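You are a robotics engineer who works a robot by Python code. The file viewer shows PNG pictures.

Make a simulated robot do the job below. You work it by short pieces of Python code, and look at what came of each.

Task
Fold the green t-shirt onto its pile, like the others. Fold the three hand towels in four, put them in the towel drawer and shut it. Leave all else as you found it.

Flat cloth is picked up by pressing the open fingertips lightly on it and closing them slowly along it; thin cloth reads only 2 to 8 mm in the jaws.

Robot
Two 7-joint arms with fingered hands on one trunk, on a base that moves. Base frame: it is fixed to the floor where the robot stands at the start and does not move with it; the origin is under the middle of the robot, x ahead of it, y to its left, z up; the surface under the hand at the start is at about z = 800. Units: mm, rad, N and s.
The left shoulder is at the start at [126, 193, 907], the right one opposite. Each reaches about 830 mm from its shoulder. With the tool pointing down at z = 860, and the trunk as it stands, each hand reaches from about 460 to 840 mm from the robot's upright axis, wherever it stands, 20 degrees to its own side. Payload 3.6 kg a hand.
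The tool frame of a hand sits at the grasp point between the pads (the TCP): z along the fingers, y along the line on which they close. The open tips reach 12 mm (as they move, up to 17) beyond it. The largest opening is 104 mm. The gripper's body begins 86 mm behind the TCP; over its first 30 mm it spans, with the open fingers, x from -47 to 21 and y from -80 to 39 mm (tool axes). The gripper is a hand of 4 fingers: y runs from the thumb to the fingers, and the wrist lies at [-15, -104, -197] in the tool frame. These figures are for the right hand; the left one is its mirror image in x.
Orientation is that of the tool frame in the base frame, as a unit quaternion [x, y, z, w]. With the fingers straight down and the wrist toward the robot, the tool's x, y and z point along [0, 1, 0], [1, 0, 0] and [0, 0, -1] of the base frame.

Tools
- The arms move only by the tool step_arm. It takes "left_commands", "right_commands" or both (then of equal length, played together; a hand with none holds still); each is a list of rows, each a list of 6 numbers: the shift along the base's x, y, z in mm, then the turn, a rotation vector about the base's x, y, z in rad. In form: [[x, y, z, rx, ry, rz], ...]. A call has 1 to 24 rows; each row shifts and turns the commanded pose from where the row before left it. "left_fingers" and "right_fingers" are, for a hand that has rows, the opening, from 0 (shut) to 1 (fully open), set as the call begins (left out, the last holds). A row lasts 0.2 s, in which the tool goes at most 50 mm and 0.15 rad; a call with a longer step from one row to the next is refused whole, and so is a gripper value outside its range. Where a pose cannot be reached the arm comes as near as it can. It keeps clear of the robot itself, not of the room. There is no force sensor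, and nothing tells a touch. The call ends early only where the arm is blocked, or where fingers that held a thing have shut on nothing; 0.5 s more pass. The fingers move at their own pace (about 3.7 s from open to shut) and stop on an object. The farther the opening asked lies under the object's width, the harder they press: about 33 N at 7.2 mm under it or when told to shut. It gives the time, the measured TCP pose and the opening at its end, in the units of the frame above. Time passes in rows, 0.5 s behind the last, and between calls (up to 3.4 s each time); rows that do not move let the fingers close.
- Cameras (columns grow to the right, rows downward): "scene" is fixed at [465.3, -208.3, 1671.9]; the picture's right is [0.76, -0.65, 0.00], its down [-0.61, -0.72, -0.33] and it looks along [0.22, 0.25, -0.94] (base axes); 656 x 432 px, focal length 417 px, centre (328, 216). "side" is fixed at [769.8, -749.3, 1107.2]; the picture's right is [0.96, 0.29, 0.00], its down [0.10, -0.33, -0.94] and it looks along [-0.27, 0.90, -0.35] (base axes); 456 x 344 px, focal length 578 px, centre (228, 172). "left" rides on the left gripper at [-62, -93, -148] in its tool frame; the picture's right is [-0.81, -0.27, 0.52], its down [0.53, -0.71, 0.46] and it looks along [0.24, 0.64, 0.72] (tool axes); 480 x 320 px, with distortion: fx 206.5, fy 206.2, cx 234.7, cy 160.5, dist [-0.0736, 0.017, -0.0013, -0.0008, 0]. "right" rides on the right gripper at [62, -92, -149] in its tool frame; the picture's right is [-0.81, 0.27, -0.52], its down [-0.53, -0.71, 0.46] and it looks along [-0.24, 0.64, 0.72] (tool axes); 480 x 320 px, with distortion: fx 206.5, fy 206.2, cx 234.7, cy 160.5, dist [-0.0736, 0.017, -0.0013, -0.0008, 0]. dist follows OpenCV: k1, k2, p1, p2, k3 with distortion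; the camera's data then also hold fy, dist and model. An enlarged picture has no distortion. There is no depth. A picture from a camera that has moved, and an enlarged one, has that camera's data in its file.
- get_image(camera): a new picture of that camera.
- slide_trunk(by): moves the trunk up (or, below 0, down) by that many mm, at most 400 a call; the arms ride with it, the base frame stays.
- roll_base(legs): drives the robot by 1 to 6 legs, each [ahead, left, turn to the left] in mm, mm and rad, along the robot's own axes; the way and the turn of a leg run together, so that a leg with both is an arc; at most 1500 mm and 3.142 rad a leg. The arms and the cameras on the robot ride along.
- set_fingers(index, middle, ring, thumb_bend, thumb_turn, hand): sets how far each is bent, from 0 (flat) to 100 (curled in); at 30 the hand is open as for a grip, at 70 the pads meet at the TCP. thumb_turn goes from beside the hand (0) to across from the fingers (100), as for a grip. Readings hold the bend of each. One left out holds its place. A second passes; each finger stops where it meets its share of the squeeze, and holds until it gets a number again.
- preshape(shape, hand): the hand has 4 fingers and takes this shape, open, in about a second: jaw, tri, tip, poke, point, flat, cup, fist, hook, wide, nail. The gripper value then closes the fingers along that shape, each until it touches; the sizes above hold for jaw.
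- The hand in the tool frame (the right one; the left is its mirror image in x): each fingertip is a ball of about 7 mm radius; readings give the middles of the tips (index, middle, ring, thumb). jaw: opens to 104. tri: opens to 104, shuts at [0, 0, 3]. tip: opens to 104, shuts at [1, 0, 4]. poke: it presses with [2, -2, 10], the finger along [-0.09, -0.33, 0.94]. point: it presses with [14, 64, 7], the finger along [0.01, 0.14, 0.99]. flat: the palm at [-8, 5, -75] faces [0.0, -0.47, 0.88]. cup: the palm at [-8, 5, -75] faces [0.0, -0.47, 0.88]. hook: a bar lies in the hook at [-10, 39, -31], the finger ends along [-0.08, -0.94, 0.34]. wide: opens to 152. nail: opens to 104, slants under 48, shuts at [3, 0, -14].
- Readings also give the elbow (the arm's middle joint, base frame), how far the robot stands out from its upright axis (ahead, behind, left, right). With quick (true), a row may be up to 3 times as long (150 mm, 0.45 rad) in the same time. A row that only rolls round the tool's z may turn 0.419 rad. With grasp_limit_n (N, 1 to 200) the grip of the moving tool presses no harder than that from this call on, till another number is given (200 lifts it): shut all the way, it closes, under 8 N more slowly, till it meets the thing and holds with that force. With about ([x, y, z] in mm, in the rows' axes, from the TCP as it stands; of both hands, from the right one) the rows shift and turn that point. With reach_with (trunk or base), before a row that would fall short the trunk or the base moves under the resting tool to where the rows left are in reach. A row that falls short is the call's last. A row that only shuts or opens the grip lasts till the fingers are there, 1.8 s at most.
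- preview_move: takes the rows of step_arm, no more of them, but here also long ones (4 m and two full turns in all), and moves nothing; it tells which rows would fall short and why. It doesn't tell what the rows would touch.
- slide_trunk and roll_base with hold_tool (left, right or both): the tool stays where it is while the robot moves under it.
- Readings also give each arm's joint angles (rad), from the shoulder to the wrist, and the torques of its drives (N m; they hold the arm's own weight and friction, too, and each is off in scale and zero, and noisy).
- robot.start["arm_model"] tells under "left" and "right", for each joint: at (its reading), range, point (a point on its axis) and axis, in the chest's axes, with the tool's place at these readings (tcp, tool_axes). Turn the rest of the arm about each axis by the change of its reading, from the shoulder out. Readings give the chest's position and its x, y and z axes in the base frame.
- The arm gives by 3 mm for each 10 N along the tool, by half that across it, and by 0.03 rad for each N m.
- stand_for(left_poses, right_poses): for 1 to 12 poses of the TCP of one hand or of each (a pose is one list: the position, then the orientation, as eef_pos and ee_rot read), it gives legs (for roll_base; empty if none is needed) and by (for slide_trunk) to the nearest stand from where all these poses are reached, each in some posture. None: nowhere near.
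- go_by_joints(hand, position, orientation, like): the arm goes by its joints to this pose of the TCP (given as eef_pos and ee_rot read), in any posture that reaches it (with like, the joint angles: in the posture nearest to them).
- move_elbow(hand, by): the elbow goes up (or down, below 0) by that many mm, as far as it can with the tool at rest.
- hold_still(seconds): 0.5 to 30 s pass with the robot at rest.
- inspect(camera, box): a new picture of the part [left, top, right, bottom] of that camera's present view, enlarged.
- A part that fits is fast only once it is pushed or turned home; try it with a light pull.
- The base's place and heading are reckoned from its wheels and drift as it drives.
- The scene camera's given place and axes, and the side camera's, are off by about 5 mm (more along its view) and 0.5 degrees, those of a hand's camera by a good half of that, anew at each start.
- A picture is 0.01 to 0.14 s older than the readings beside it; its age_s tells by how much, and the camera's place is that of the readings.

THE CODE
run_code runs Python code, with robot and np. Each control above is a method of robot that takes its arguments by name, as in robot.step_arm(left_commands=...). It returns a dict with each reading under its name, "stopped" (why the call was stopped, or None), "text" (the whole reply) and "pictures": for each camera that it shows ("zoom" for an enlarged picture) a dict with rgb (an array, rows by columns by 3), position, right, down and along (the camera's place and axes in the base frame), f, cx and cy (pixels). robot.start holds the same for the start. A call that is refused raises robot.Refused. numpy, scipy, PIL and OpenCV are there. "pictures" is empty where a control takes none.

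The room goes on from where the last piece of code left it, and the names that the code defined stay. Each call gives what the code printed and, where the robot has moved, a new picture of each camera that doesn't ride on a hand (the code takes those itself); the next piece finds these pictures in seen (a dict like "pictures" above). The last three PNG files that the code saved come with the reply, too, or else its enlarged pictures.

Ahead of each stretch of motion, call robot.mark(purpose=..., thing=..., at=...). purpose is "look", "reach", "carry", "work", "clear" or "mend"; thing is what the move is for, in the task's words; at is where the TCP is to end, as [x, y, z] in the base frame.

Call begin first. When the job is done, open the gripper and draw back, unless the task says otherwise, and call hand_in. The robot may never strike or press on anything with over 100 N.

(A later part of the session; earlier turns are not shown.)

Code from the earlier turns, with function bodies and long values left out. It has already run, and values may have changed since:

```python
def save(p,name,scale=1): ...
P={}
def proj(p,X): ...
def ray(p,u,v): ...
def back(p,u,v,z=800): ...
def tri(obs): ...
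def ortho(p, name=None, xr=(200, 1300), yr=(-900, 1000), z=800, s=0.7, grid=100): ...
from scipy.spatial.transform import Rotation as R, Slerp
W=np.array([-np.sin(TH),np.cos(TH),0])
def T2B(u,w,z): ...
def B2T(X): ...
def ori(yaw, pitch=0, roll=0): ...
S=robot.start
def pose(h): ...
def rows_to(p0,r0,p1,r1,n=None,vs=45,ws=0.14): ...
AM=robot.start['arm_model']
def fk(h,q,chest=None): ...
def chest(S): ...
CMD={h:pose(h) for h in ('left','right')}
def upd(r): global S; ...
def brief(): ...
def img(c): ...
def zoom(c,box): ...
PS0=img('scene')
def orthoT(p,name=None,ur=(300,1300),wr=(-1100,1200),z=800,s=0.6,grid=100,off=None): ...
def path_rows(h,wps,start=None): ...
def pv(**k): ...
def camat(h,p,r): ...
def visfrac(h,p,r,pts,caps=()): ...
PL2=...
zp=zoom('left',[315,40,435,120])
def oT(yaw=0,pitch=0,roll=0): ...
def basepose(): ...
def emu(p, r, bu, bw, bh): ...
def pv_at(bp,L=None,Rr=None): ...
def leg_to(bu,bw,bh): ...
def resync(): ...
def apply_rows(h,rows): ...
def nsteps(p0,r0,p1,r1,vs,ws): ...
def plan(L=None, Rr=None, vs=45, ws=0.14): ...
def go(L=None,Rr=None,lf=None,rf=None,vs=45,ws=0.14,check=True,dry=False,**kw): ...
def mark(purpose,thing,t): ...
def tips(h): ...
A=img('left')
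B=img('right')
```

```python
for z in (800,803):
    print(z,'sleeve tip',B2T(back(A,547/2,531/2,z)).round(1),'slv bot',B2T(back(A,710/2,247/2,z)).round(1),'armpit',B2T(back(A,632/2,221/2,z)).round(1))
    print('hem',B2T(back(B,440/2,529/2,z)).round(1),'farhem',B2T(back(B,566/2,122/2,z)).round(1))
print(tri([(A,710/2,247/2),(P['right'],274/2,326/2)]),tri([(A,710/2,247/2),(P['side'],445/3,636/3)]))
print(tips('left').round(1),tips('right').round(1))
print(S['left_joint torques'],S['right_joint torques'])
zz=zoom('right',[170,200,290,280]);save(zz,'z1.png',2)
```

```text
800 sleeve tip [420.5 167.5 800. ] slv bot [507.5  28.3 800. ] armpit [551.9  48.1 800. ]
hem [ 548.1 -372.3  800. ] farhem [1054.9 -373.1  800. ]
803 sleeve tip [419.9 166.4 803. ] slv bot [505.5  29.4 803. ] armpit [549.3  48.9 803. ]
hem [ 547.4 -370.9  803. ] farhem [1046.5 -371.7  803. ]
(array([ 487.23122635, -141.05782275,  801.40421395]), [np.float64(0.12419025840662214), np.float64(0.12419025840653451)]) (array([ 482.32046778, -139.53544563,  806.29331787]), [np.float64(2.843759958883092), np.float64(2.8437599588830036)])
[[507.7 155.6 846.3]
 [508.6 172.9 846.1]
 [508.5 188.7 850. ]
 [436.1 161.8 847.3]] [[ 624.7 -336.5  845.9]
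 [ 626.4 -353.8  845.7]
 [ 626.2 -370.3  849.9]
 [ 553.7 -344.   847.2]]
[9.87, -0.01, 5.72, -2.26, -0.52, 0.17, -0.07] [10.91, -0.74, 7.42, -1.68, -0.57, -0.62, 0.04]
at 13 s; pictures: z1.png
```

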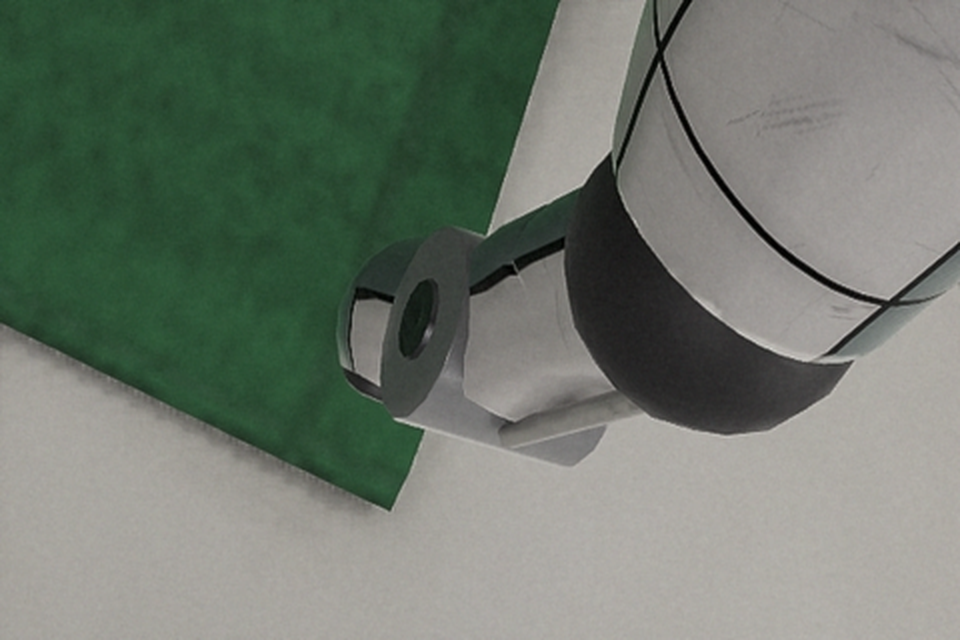

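```python
mark('reach','green t-shirt',(471,162,811))
go([((471,162,822),oT()),((471,162,813),oT(),2)],[((592,-345,822),oT()),((592,-345,813),oT(),2)])
print(S['left_joint torques'],S['right_joint torques'],S['left_fingertips'],S['right_fingertips'])
go([((471,162,810),oT(),2)],[((592,-345,810),oT(),2)])
print(S['left_joint torques'],S['right_joint torques'],S['left_fingertips'],S['right_fingertips'])
zz=zoom('side',[140,110,280,215]);save(zz,'z1.png',2)
```

```text
left at [471.3 161.1 814.1] err [ 0.3 -0.9  1.1] ang 0.1 open 56.8
right at [ 591.8 -345.9  814.7] err [-0.2 -0.9  1.7] ang 0.2 open 56.8
[8.06, 1.55, 5.49, -1.28, -0.55, 0.3, -0.03] [9.3, -0.15, 6.82, -0.94, -0.28, -0.36, 0.03] [[-6.1, 35.8, 3.9], [11.2, 36.7, 4.0], [27.0, 36.6, 0.1], [0.3, -35.8, 2.9]] [[6.3, 35.0, 3.9], [-11.0, 36.7, 4.1], [-27.5, 36.6, -0.1], [-1.4, -36.0, 2.8]]
left at [471.3 161.4 813. ] err [ 0.3 -0.6  3. ] ang 0.4 open 56.8
right at [ 592.  -345.9  813.8] err [ 0.  -0.9  3.8] ang 0.6 open 56.8
[7.05, 1.02, 3.8, -1.47, 0.12, -0.38, -0.12] [7.87, -0.77, 5.0, -1.44, 0.12, 0.15, -0.05] [[-5.7, 36.2, 2.5], [11.2, 36.7, 4.0], [27.0, 36.6, 0.1], [0.3, -35.8, 2.9]] [[6.0, 35.9, 2.6], [-11.0, 36.7, 4.1], [-27.5, 36.6, -0.1], [-1.4, -36.0, 2.8]]
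at 15 s; pictures: scene, side, z1.png
```

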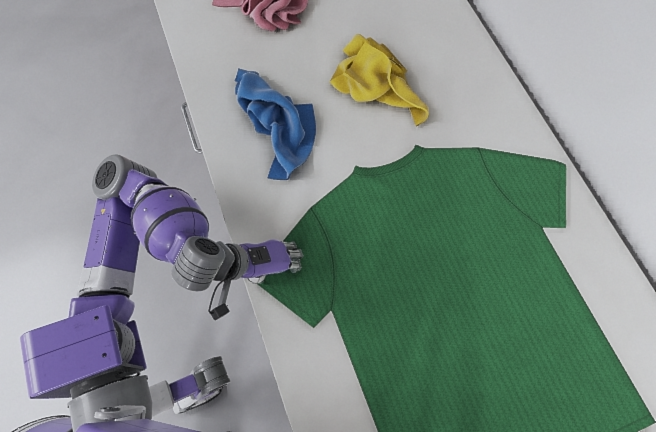

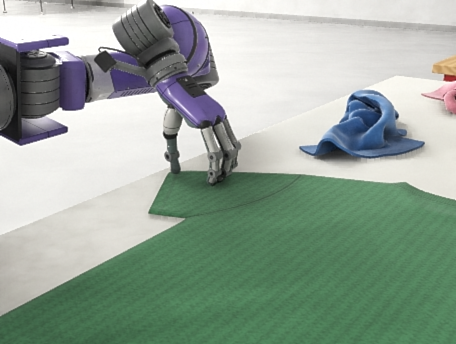

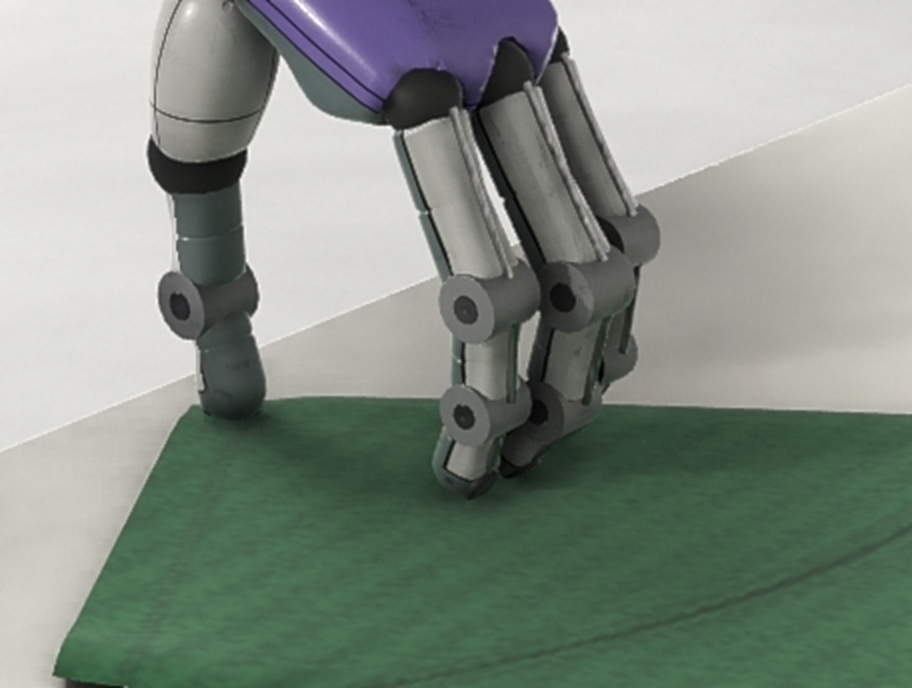

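```python
mark('work','green t-shirt',(497,162,811))
go([((497,162,811),oT(),10),((497,162,811),oT(),3)],[((618,-345,811),oT(),10),((618,-345,811),oT(),3)],lf=0,rf=0)
print(S['left_fingertips'],S['right_fingertips'],S['left_bend'],S['right_bend'])
zz=zoom('side',[140,110,280,215]);save(zz,'z1.png',2)
A=zoom('left',[170,130,330,270]);B=zoom('right',[150,130,310,270]);save(A,'left.png',2);save(B,'right.png',2)
```

```text
left at [497.2 161.8 813.6] err [ 0.2 -0.2  2.6] ang 0.2 open 0.0
right at [ 618.3 -346.3  814.6] err [ 0.3 -1.3  3.6] ang 0.2 open 0.0
[[-5.3, 4.1, 4.8], [9.5, 4.3, 4.3], [27.2, 0.1, 1.3], [0.3, -8.5, 3.6]] [[6.4, 4.0, 4.9], [-9.8, 5.2, 3.8], [-27.2, -0.7, 1.3], [-0.6, -9.9, 3.2]] [68.0, 71.0, 72.0, 70.0, 100.0] [70.0, 71.0, 72.0, 70.0, 100.0]
at 18 s; pictures: scene, side, z1.png, left.png, right.png
```

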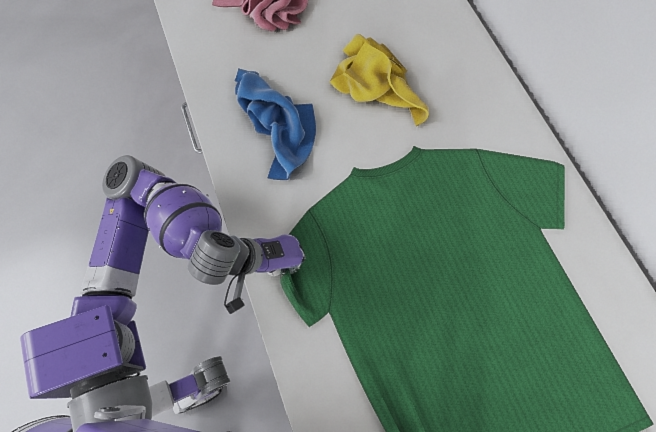

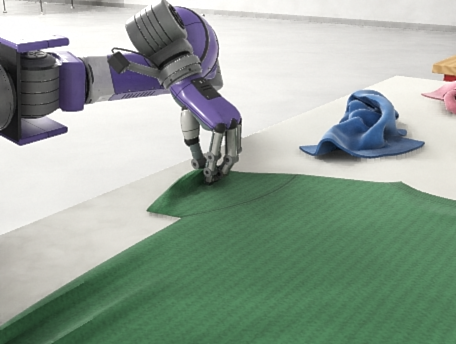

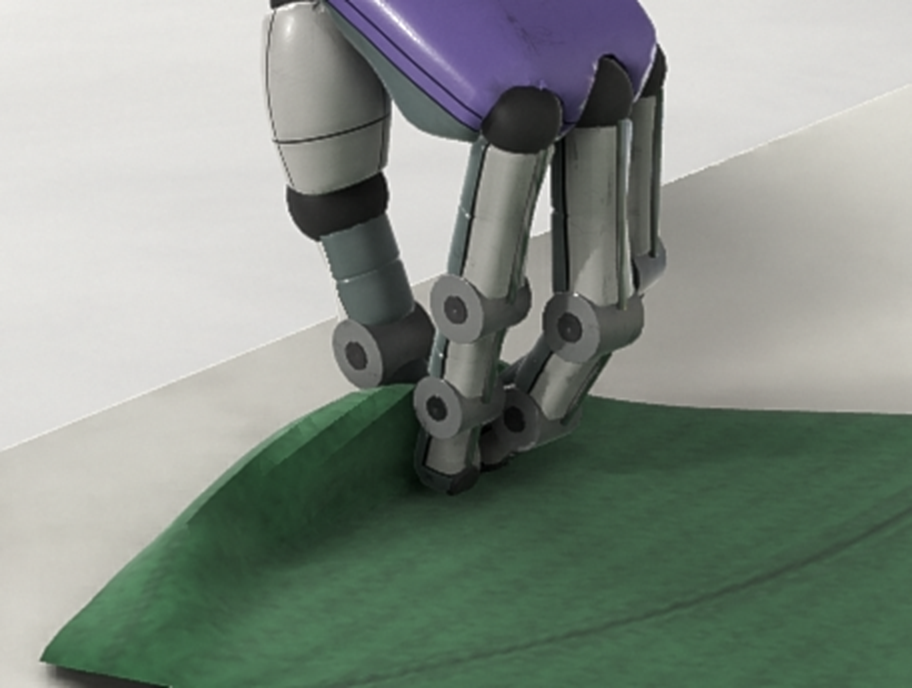

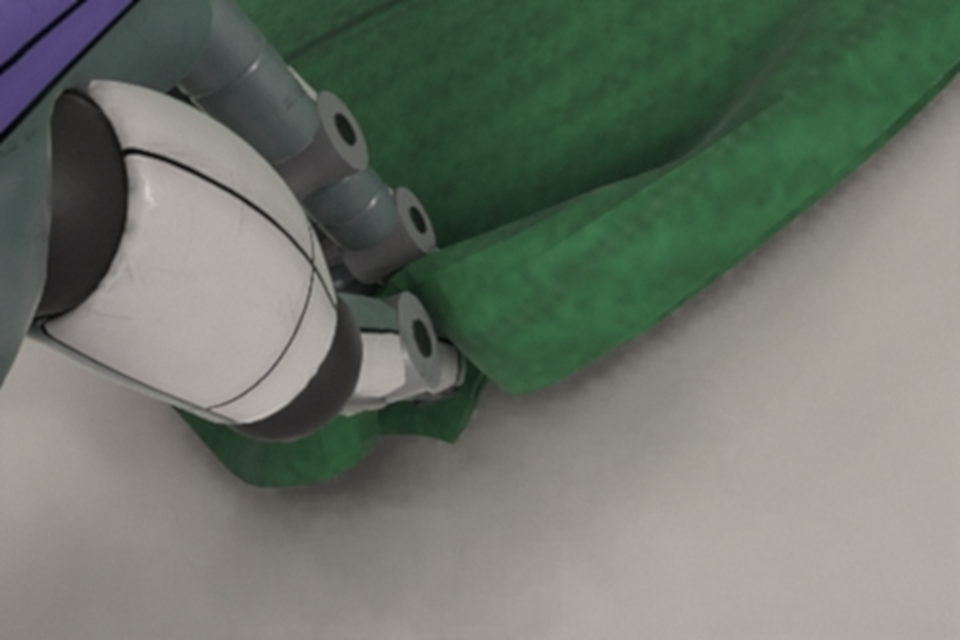

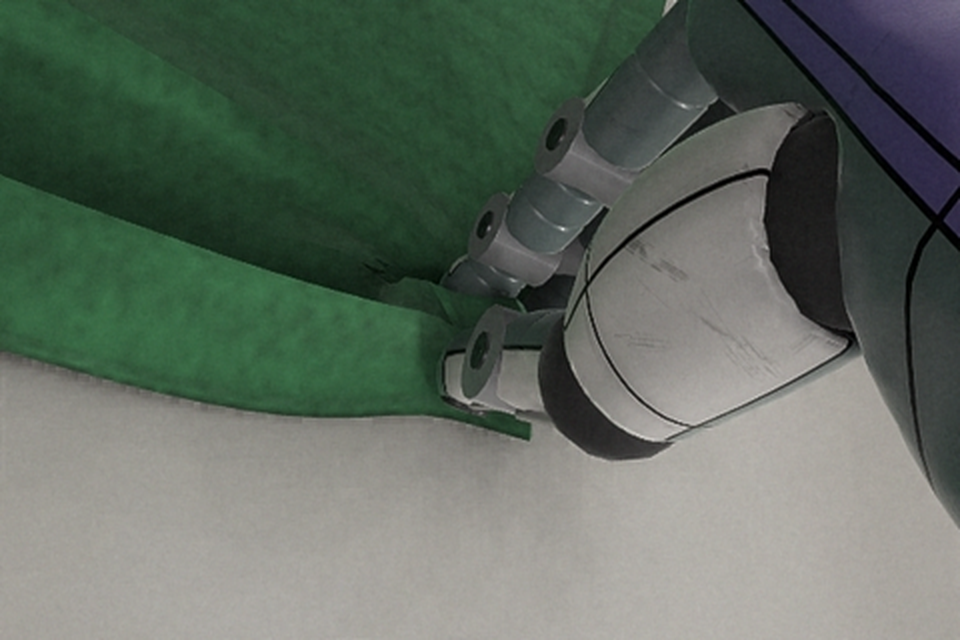

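```python
def arc(c,r,hh,w,a0,a1,n,z0=813,z1=822,rot=None,sg=1):
    return [((c-sg*r*np.cos(a),w,z0+(z1-z0)*a/np.pi+hh*np.sin(a)),rot(a) if callable(rot) else rot,1) for a in np.linspace(np.radians(a0),np.radians(a1),n+1)[1:]]
mark('work','green t-shirt',(805,162,822))
go(arc(655,156,138,162,0,90,9,rot=oT()),arc(655,37,36,-345,0,90,9,rot=oT()))
A=img('left');B=img('right');save(A,'left.png',2);save(B,'right.png',2)
```

```text
left at [656.  161.4 955.7] err [ 1.  -0.6  0.2] ang 0.3 open 0.0
right at [ 655.2 -345.5  854. ] err [ 0.2 -0.5  0.5] ang 0.2 open 0.0
at 20 s; pictures: scene, side, left.png, right.png
```

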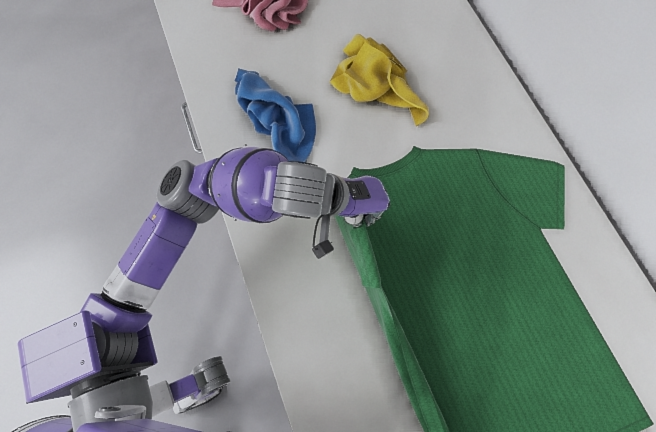

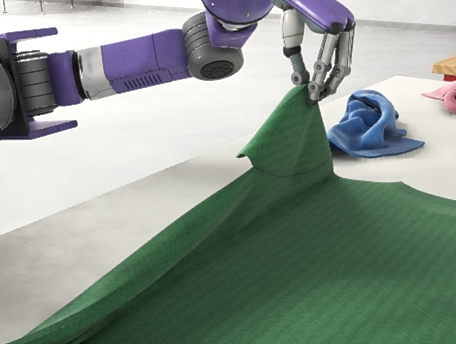

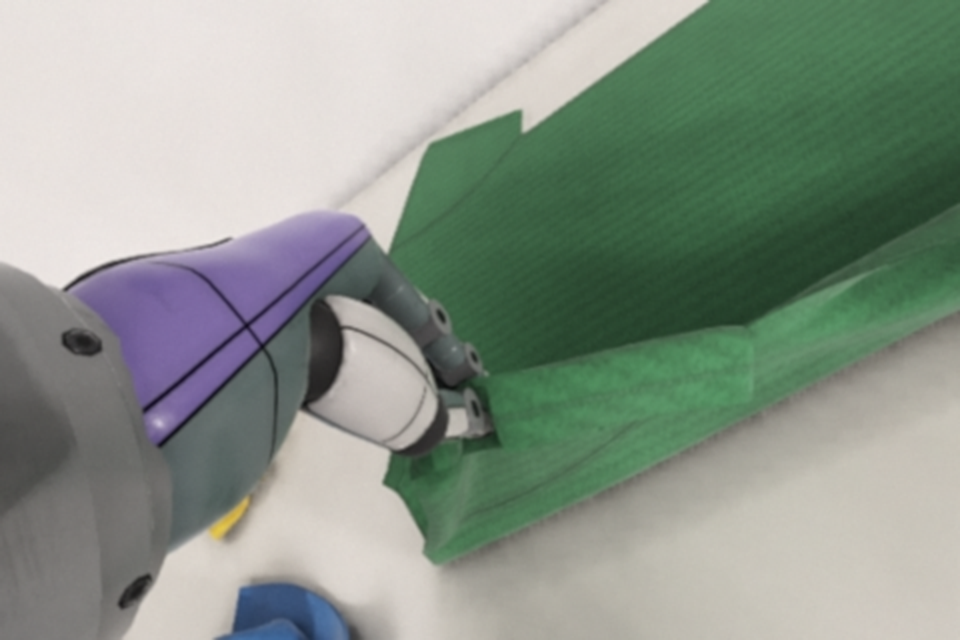

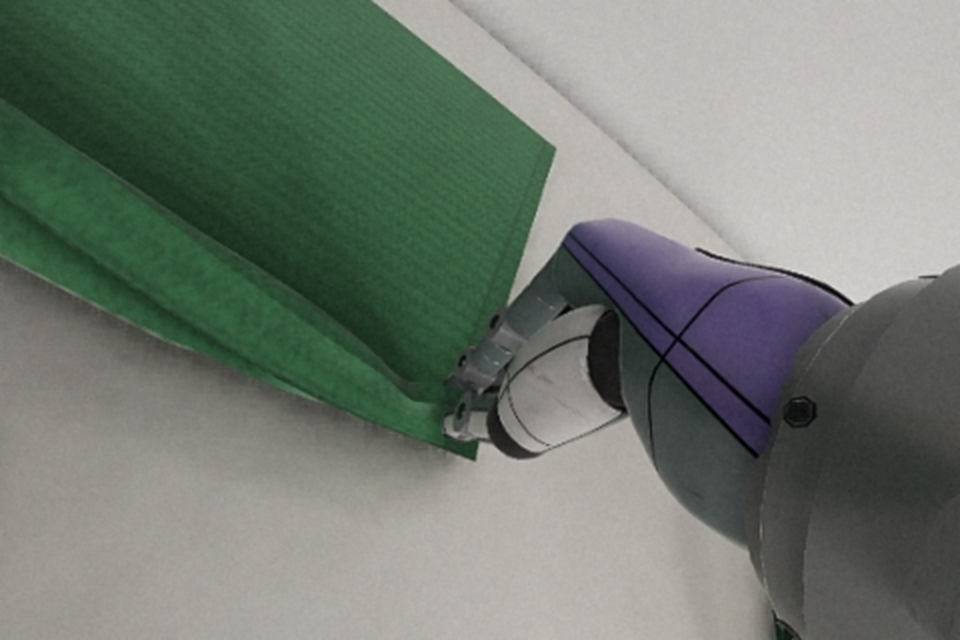

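```python
go(arc(655,152,138,162,90,180,9,z1=826,rot=lambda a:oT(0,6*(a-np.pi/2)/(np.pi/2))),arc(655,42,36,-345,90,180,9,z1=826,rot=lambda a:oT(0,-15*(a-np.pi/2)/(np.pi/2))))
A=img('left');B=img('right');save(A,'left.png',2);save(B,'right.png',2)
orthoT(img('scene'),'o1.png',ur=(450,1250),wr=(-450,450),s=1.2,grid=50,z=805)
```

```text
left at [807.6 160.9 826.3] err [ 0.6 -1.1  0.3] ang 0.2 open 0.0
right at [ 697.6 -345.5  826.9] err [ 0.6 -0.5  0.9] ang 0.2 open 0.0
at 24 s; pictures: scene, side, left.png, right.png, o1.png
```

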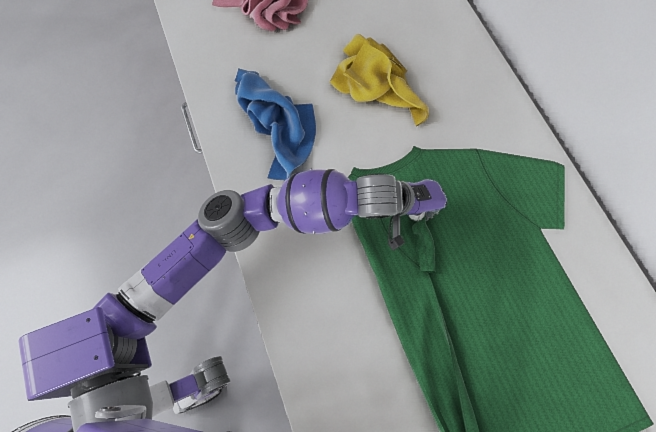

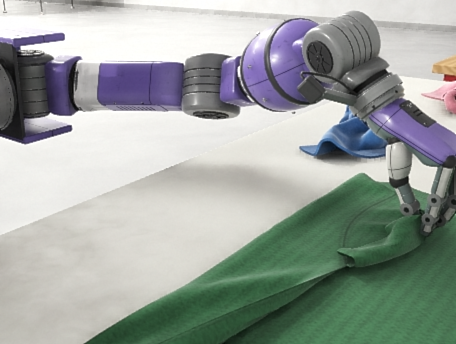

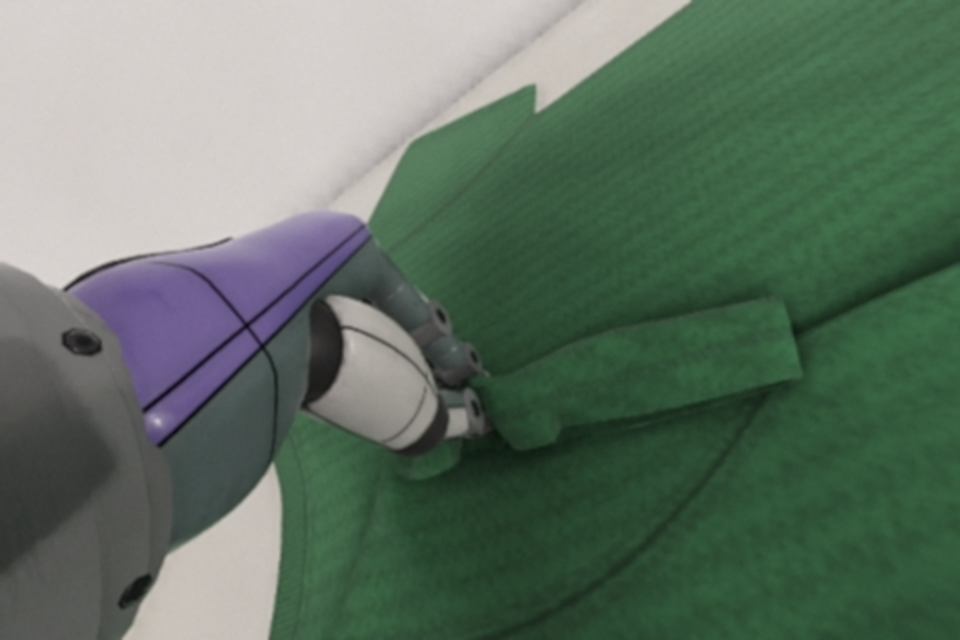

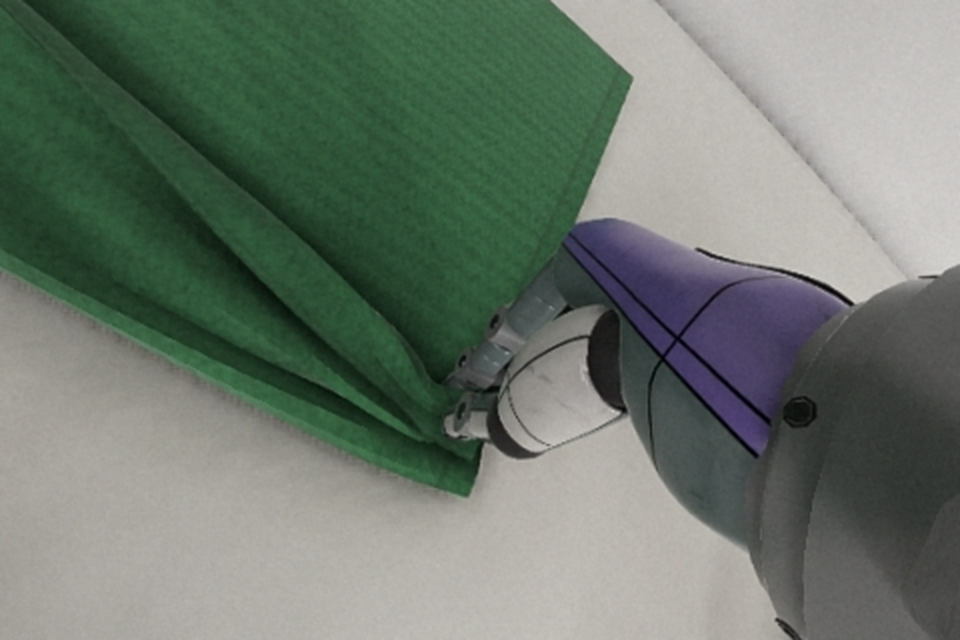

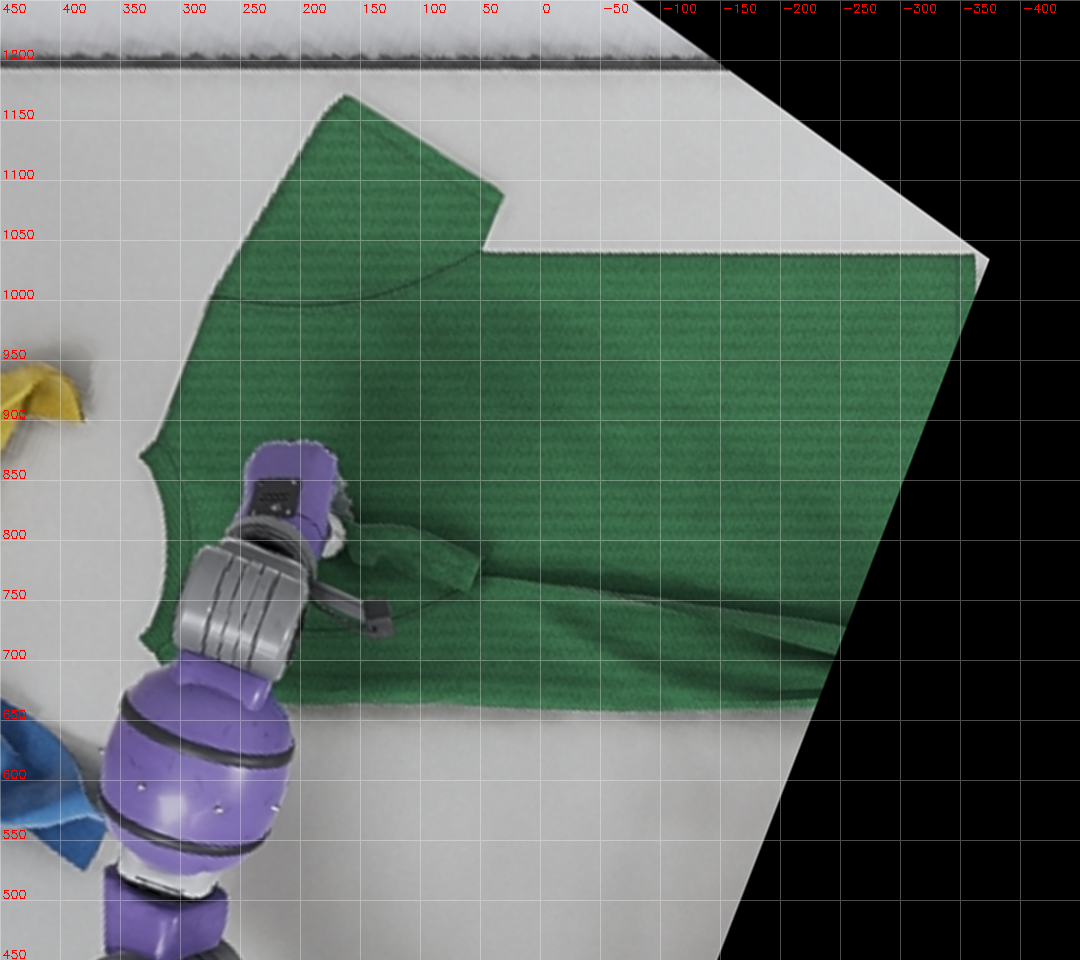

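```python
mark('clear','green t-shirt',(820,162,900))
go([((807,162,826),None,2),((840,162,832),oT(0,18),6),((820,162,900),oT(0,15),3)],[((697,-345,826),None,2),((752,-345,830),oT(0,-5),6),((760,-345,900),oT(0,0),3)],lf=0.45,rf=0.45)
A=img('left');B=img('right');save(A,'left.png',2);save(B,'right.png',2)
orthoT(B,'o1.png',ur=(450,1250),wr=(-450,450),s=1.2,grid=50,z=805)
```

```text
left at [821.2 160.7 900.5] err [ 1.2 -1.3  0.5] ang 0.2 open 47.2
right at [ 760.1 -345.4  900.2] err [ 0.1 -0.4  0.2] ang 0.3 open 47.5
at 28 s; pictures: scene, side, left.png, right.png, o1.png
```

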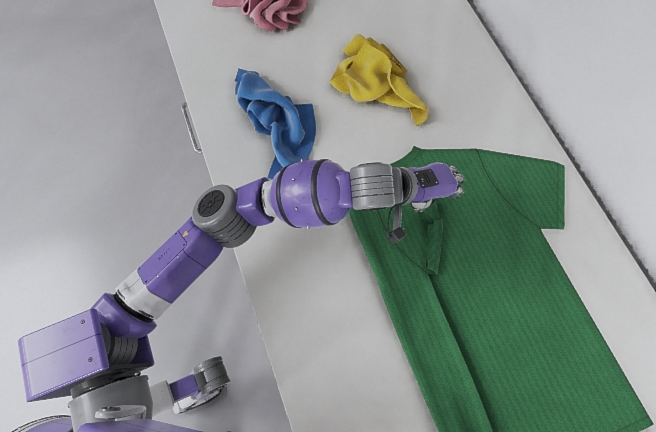

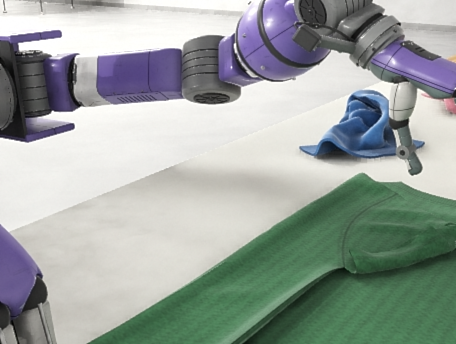

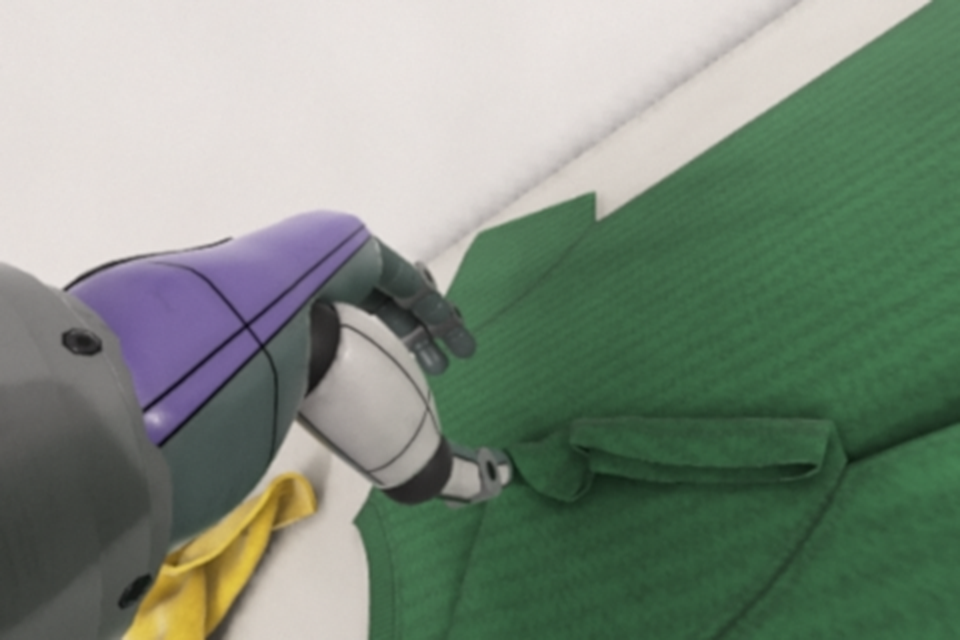

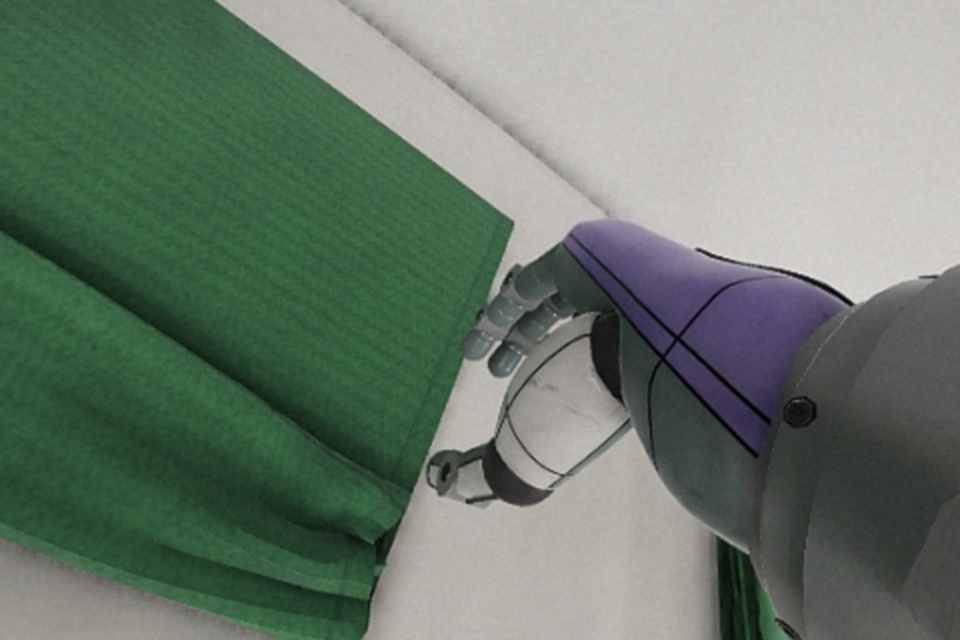

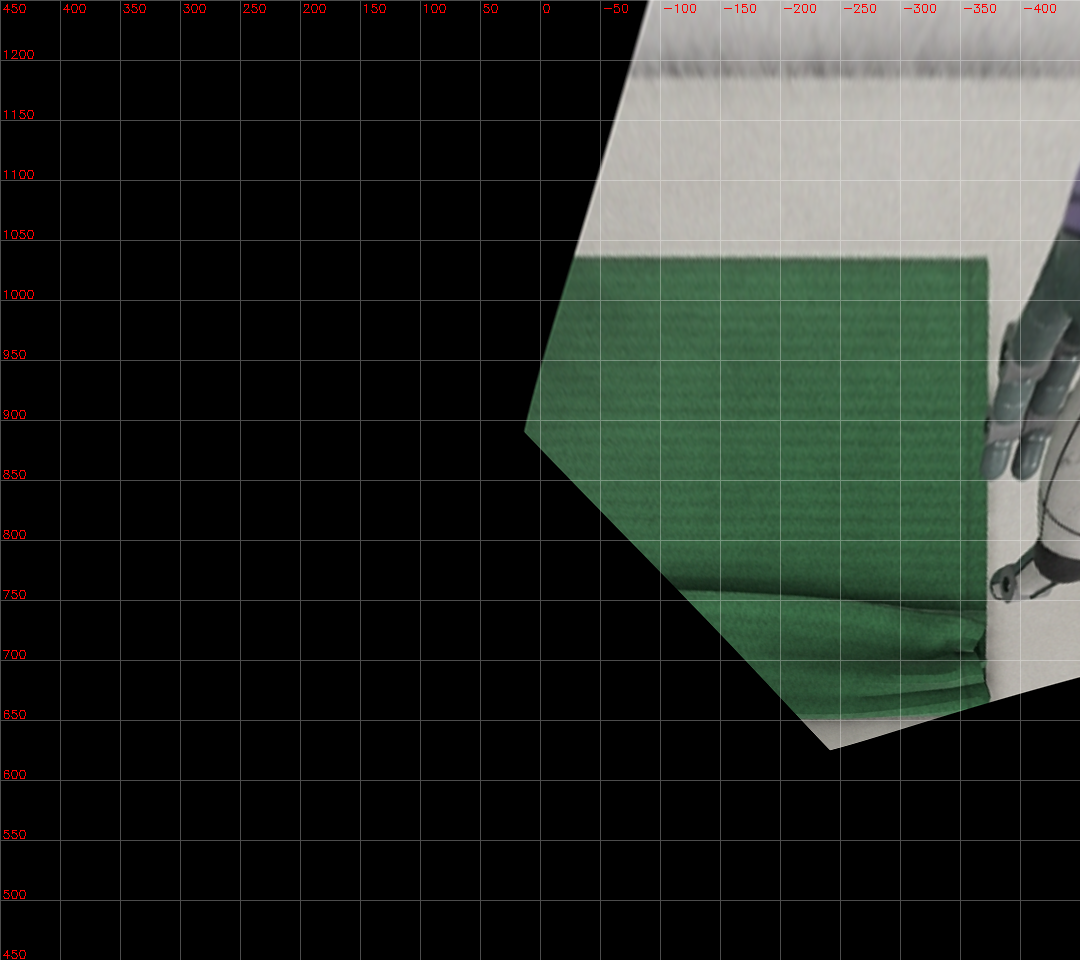

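```python
save(zoom('right',[110,215,250,320]),'z1.png',2)
save(zoom('left',[200,170,440,320]),'z2.png',2)
save(zoom('side',[280,160,456,300]),'z3.png',2)
```

```text
at 28 s; pictures: z1.png, z2.png, z3.png
```

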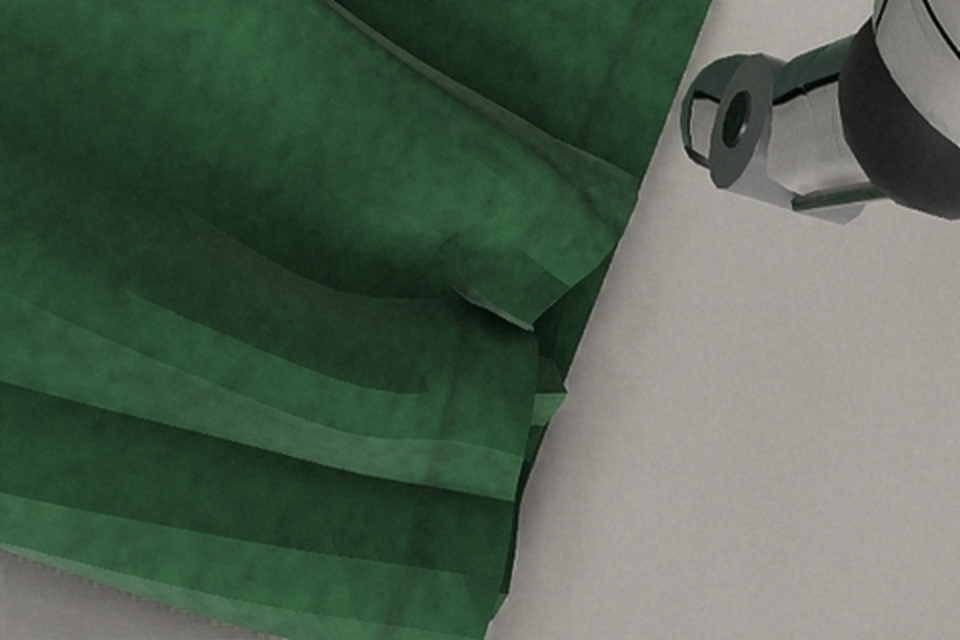

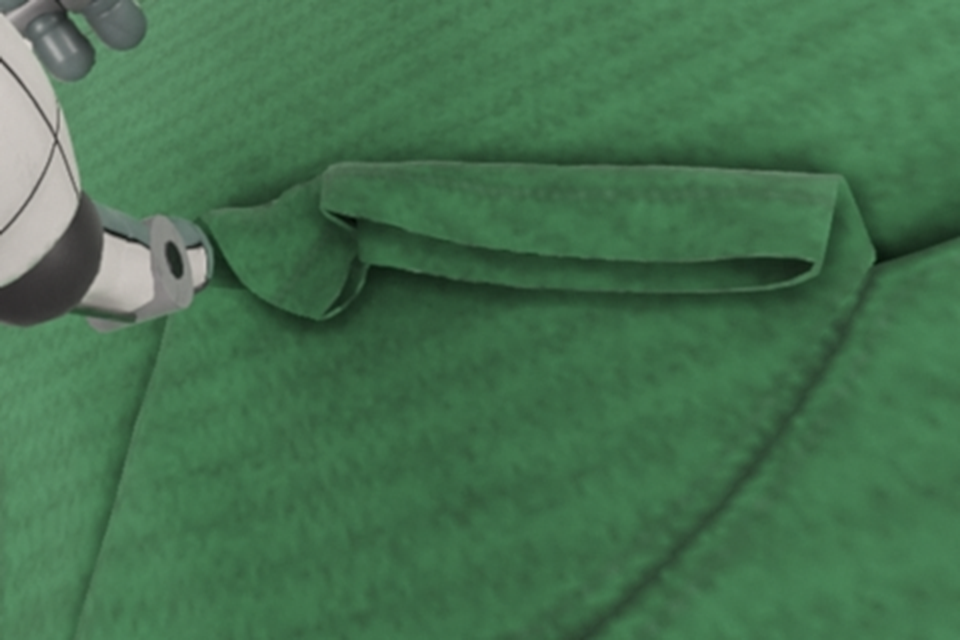

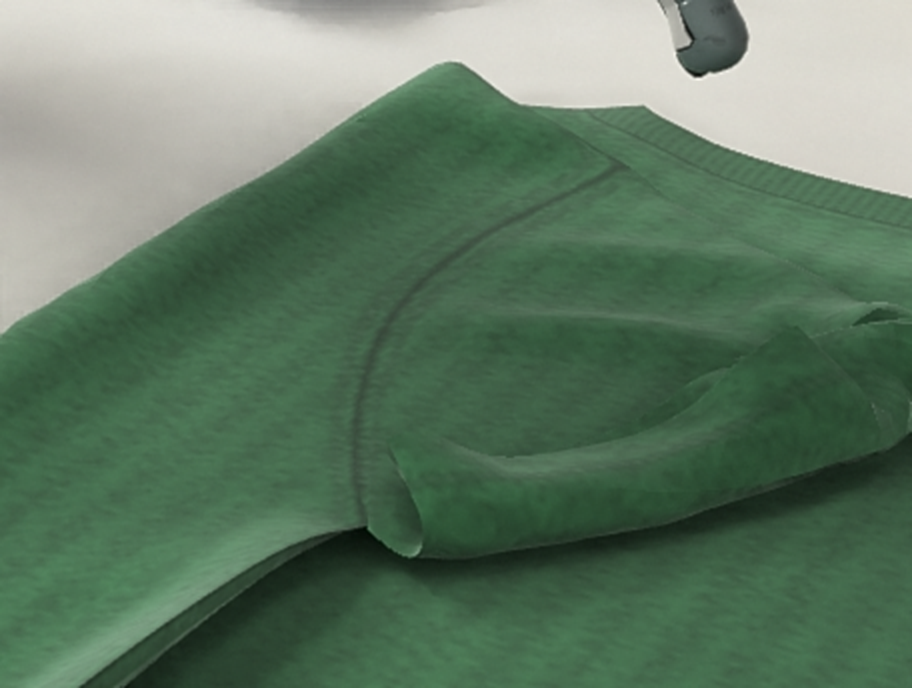

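```python
def PQ(t,r): return list(T2B(*t))+list(r.as_quat())
def stand(Ls=None,Rs=None):
    k={}
    if Ls:k['left_poses']=[PQ(*x) for x in Ls]
    if Rs:k['right_poses']=[PQ(*x) for x in Rs]
    r=robot.stand_for(**k)
    if r.get('legs') is None: return None
    u,w,h=basepose();h=np.radians(h)
    for a,l,t in r['legs']:
        V=np.eye(2) if abs(t)<1e-6 else np.array([[np.sin(t)/t,-(1-np.cos(t))/t],[(1-np.cos(t))/t,np.sin(t)/t]])
        d=np.array([[np.cos(h),-np.sin(h)],[np.sin(h),np.cos(h)]])@V@np.array([a,l]);u+=d[0];w+=d[1];h+=t
    return round(u),round(w),round(np.degrees(h)),r['by']
for pt in (0,10,20):
  for u in (1000,1030,1060,1090,1120,1150):
    print(pt,u,stand([((u,160,812),oT(0,pt))],[((1005,-345,812),oT(0,0))]))
```

```text
0 1000 (393, -59, 0, 200.0)
0 1030 (393, -59, 0, 200.0)
0 1060 (393, -59, 0, 200.0)
0 1090 (393, -59, 0, 200.0)
0 1120 (393, -59, 0, 200.0)
0 1150 None
10 1000 (318, -135, 0, 100.0)
10 1030 (393, -59, 0, 200.0)
10 1060 (393, -59, 0, 200.0)
10 1090 (393, -59, 0, 200.0)
10 1120 (393, -59, 0, 200.0)
10 1150 (393, -59, 0, 200.0)
20 1000 (318, -135, 0, 100.0)
20 1030 (318, -135, 0, 100.0)
20 1060 (393, -59, 0, 200.0)
20 1090 (393, -59, 0, 200.0)
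20 1120 (393, -59, 0, 200.0)
20 1150 (393, -59, 0, 200.0)
at 28 s; pictures: scene, side
```

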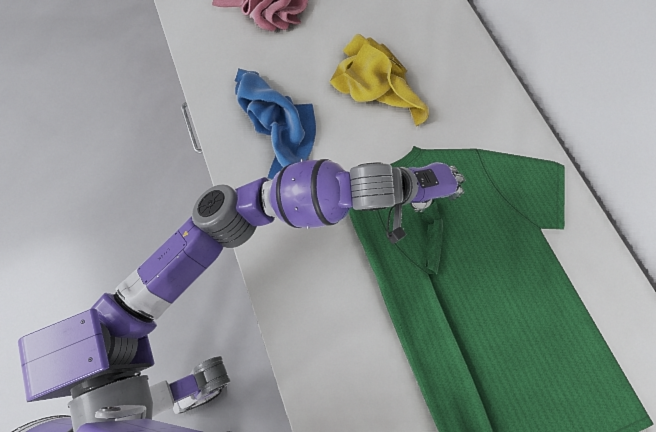

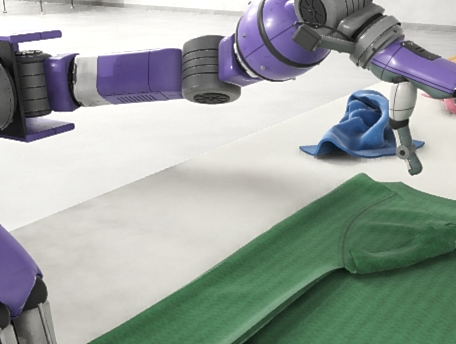

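```python
TR={0:(np.array([111.4+2.4,921.3]),np.degrees(np.arccos(0.7339)))}
mark('reach','green t-shirt',(800,162,1100))
r=upd(robot.slide_trunk(by=200));resync();brief();print(basepose(),B2T(S['chest position']),S['chest axes'])
```

```text
left T [ 821.1  161.1 1098.8] B [828.0, -120.8, 1098.8] open 47.2 q [ 2.16  0.22 -0.58  0.56  0.58 -1.16  0.1 ] elb [ 404.  187. 1145.]
right T [ 757.1 -345.  1109.2] B [599.5, -576.9, 1109.2] open 47.5 q [ 2.48  0.46 -1.62  0.57 -1.58  1.24 -3.02] elb [ 375. -364. 1211.]
base [-3.6, -63.7, -0.333] chest [56.5, -85.7, 1121.1] [0.801, -0.2771, -0.5307] trunk [-343.0, 194.0] out [860.0, 280.0, 310.0, 380.0] clock 31.3
(np.float64(17.763062532380538), np.float64(-61.27906338604352), np.float64(0.320505422143583)) [  81.75828918  -62.06707783 1121.1       ] [[0.801, -0.2771, -0.5307], [0.3269, 0.945, 0.0], [0.5015, -0.1735, 0.8476]]
at 31 s; pictures: scene, side
```

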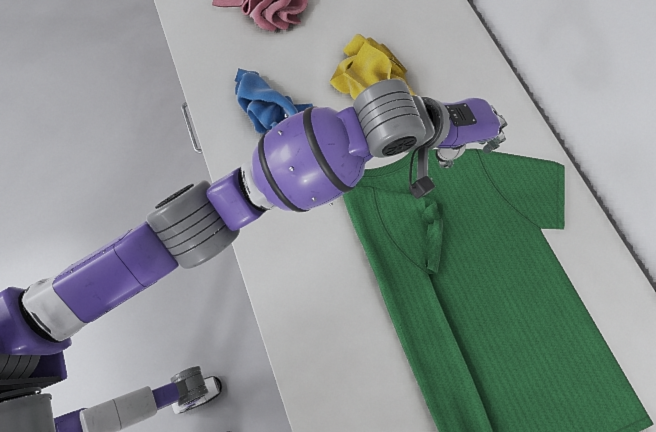

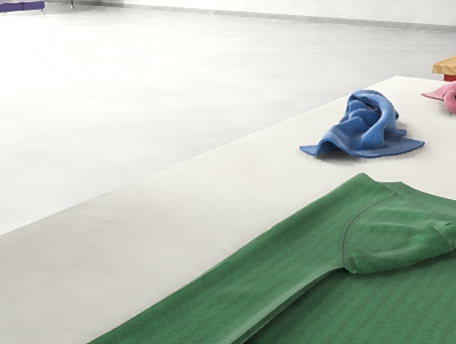

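```python
print('wheel',B2T(back(seen['scene'],218,385,60)).round())
go([((726,125,821),oT())],[((672,-345,825),oT(0,-10))],dry=True)
def rotw(a,r): return R.from_rotvec(-np.radians(a)*W)*r   # lean fingers forward by a deg about the table's long axis
for bp in [(365,-61,0),(375,-61,0),(385,-61,0)]:
    L=[(T2B(1123,146,850),oT(-32)),(T2B(1123,146,811),oT(-32))]+[(T2B(932+170*np.cos(a),155,815+155*np.sin(a)),rotw(35*a/np.pi,oT(-32))) for a in np.linspace(0,np.pi,7)]+[(T2B(720,155,830),rotw(35,oT(-32)))]
    Rr=[(T2B(1006,-345,850),oT()),(T2B(1006,-345,811),oT())]+[(T2B(932+55*np.cos(a),-345,815+55*np.sin(a)),oT(0,45*a/np.pi)) for a in np.linspace(0,np.pi,7)]+[(T2B(820,-345,830),oT(0,45))]
    print(bp,pv_at(bp,L,Rr))
```

```text
wheel [115.  35.  60.]
7 ['every row is in reach']
(365, -61, 0) ['left hand would fall short: row 1, 2, 8, 9, 10 (row 1: the arm is stretched; short by 5.0 mm and 0.017 rad; the last pose is in reach with the trunk moved by 50.0 mm; with reach_with the robot looks for a place from which the rows are in reach)', 'right hand would fall short: row 7 (row 7: joint 5 at its end (1 is at the shoulder); short by 26.0 mm and 0.122 rad; another posture of the arm reaches the last pose; with reach_with the robot looks for a place from which the rows are in reach)']
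(375, -61, 0) ['left hand would fall short: row 8, 9, 10 (row 8: joint 4 at its end (1 is at the shoulder); short by 64.0 mm and 0.087 rad; the last pose is in reach with the trunk moved by 50.0 mm; with reach_with the robot looks for a place from which the rows are in reach)', 'right hand would fall short: row 7 (row 7: joint 5 at its end (1 is at the shoulder); short by 27.0 mm and 0.122 rad; another posture of the arm reaches the last pose; with reach_with the robot looks for a place from which the rows are in reach)']
(385, -61, 0) ['left hand would fall short: row 8, 9, 10 (row 8: joint 4 at its end (1 is at the shoulder); short by 77.0 mm and 0.087 rad; the last pose is in reach with the trunk moved by 50.0 mm; with reach_with the robot looks for a place from which the rows are in reach)', 'right hand would fall short: row 7 (row 7: joint 5 at its end (1 is at the shoulder); short by 27.0 mm and 0.122 rad; another posture of the arm reaches the last pose; with reach_with the robot looks for a place from which the rows are in reach)']
at 31 s; pictures: scene, side
```

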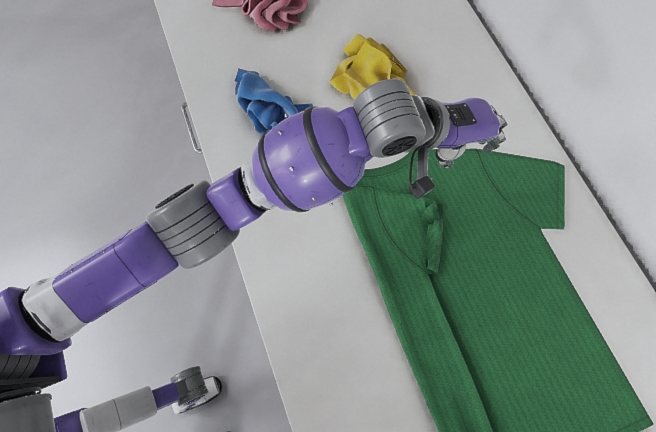

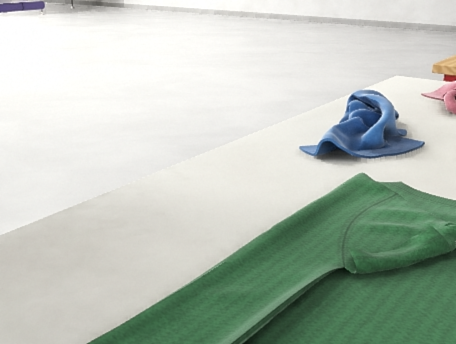

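```python
from scipy.optimize import least_squares
def ik(h,p,r,q0,ch=None,wq=2.0):
    ch=ch or chest(S);lo,hi=np.array(AM[h]['range']).T;q0=np.clip(q0,lo+1e-3,hi-1e-3)
    def f(q):
        t,Rt,_,_=fk(h,q,ch);return np.r_[t-p,200*(R.from_matrix(Rt)*r.inv()).as_rotvec(),wq*(q-q0)]
    s=least_squares(f,q0,bounds=(lo,hi));return s.x,np.linalg.norm(s.fun[:6])
tg=(672,-345,900);rg=oT(0,-10)
q,e=ik('right',T2B(*tg),rg,np.array([2.0,0.7,-1.3,1.3,1.4,-1.3,0.7]));print(q.round(2),e)
q0=np.array(S['right_joint angles'])
for s in np.linspace(0,1,9): print(B2T(fk('right',q0+(q-q0)*s,chest(S))[0]).round())
mark('reach','green t-shirt',tg)
try:
    upd(robot.go_by_joints(hand='right',position=list(T2B(*tg)),orientation=list(rg.as_quat()),like=[float(x) for x in q]));resync();brief()
except robot.Refused as e: print('refused',e)
```

```text
[ 2.01  0.82 -1.37  1.29  1.25 -1.24  0.49] 0.005033271516158377
[ 757. -346. 1110.]
[ 794. -250. 1141.]
[ 815. -210. 1210.]
[ 835. -241. 1267.]
[ 854. -317. 1266.]
[ 859. -389. 1194.]
[ 833. -419. 1080.]
[ 768. -398.  969.]
[ 672. -345.  900.]
left T [ 821.   160.8 1100.6] B [827.8, -121.0, 1100.6] open 47.2 q [ 2.17  0.22 -0.58  0.54  0.58 -1.16  0.09] elb [ 404.  185. 1149.]
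right T [ 671.7 -345.2  899.5] B [518.9, -548.7, 899.5] open 47.5 q [ 1.97  0.82 -1.3   1.29  1.21 -1.27  0.48] elb [ 333. -462. 1081.]
base [-3.6, -63.7, -0.333] chest [56.2, -85.6, 1121.3] [0.8012, -0.2772, -0.5304] trunk [-343.0, 194.0] out [860.0, 280.0, 310.0, 470.0] clock 35.6
at 36 s; pictures: scene, side
```

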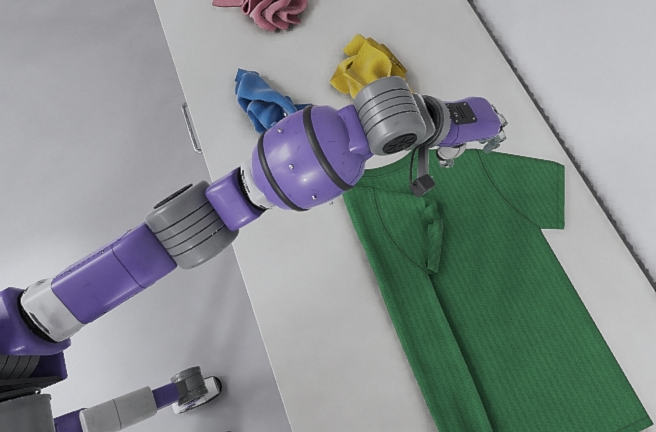

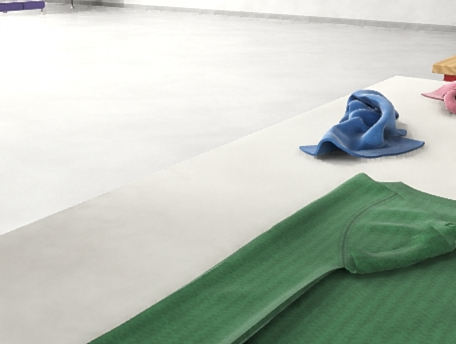

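```python
B2=img('right');save(B2,'right.png',2)
save(zoom('right',[130,170,270,275]),'z1.png',2)
orthoT(img('scene'),'o1.png',ur=(600,1000),wr=(-250,400),s=1.8,grid=50,z=810)
```

```text
at 36 s; pictures: right.png, z1.png, o1.png
```

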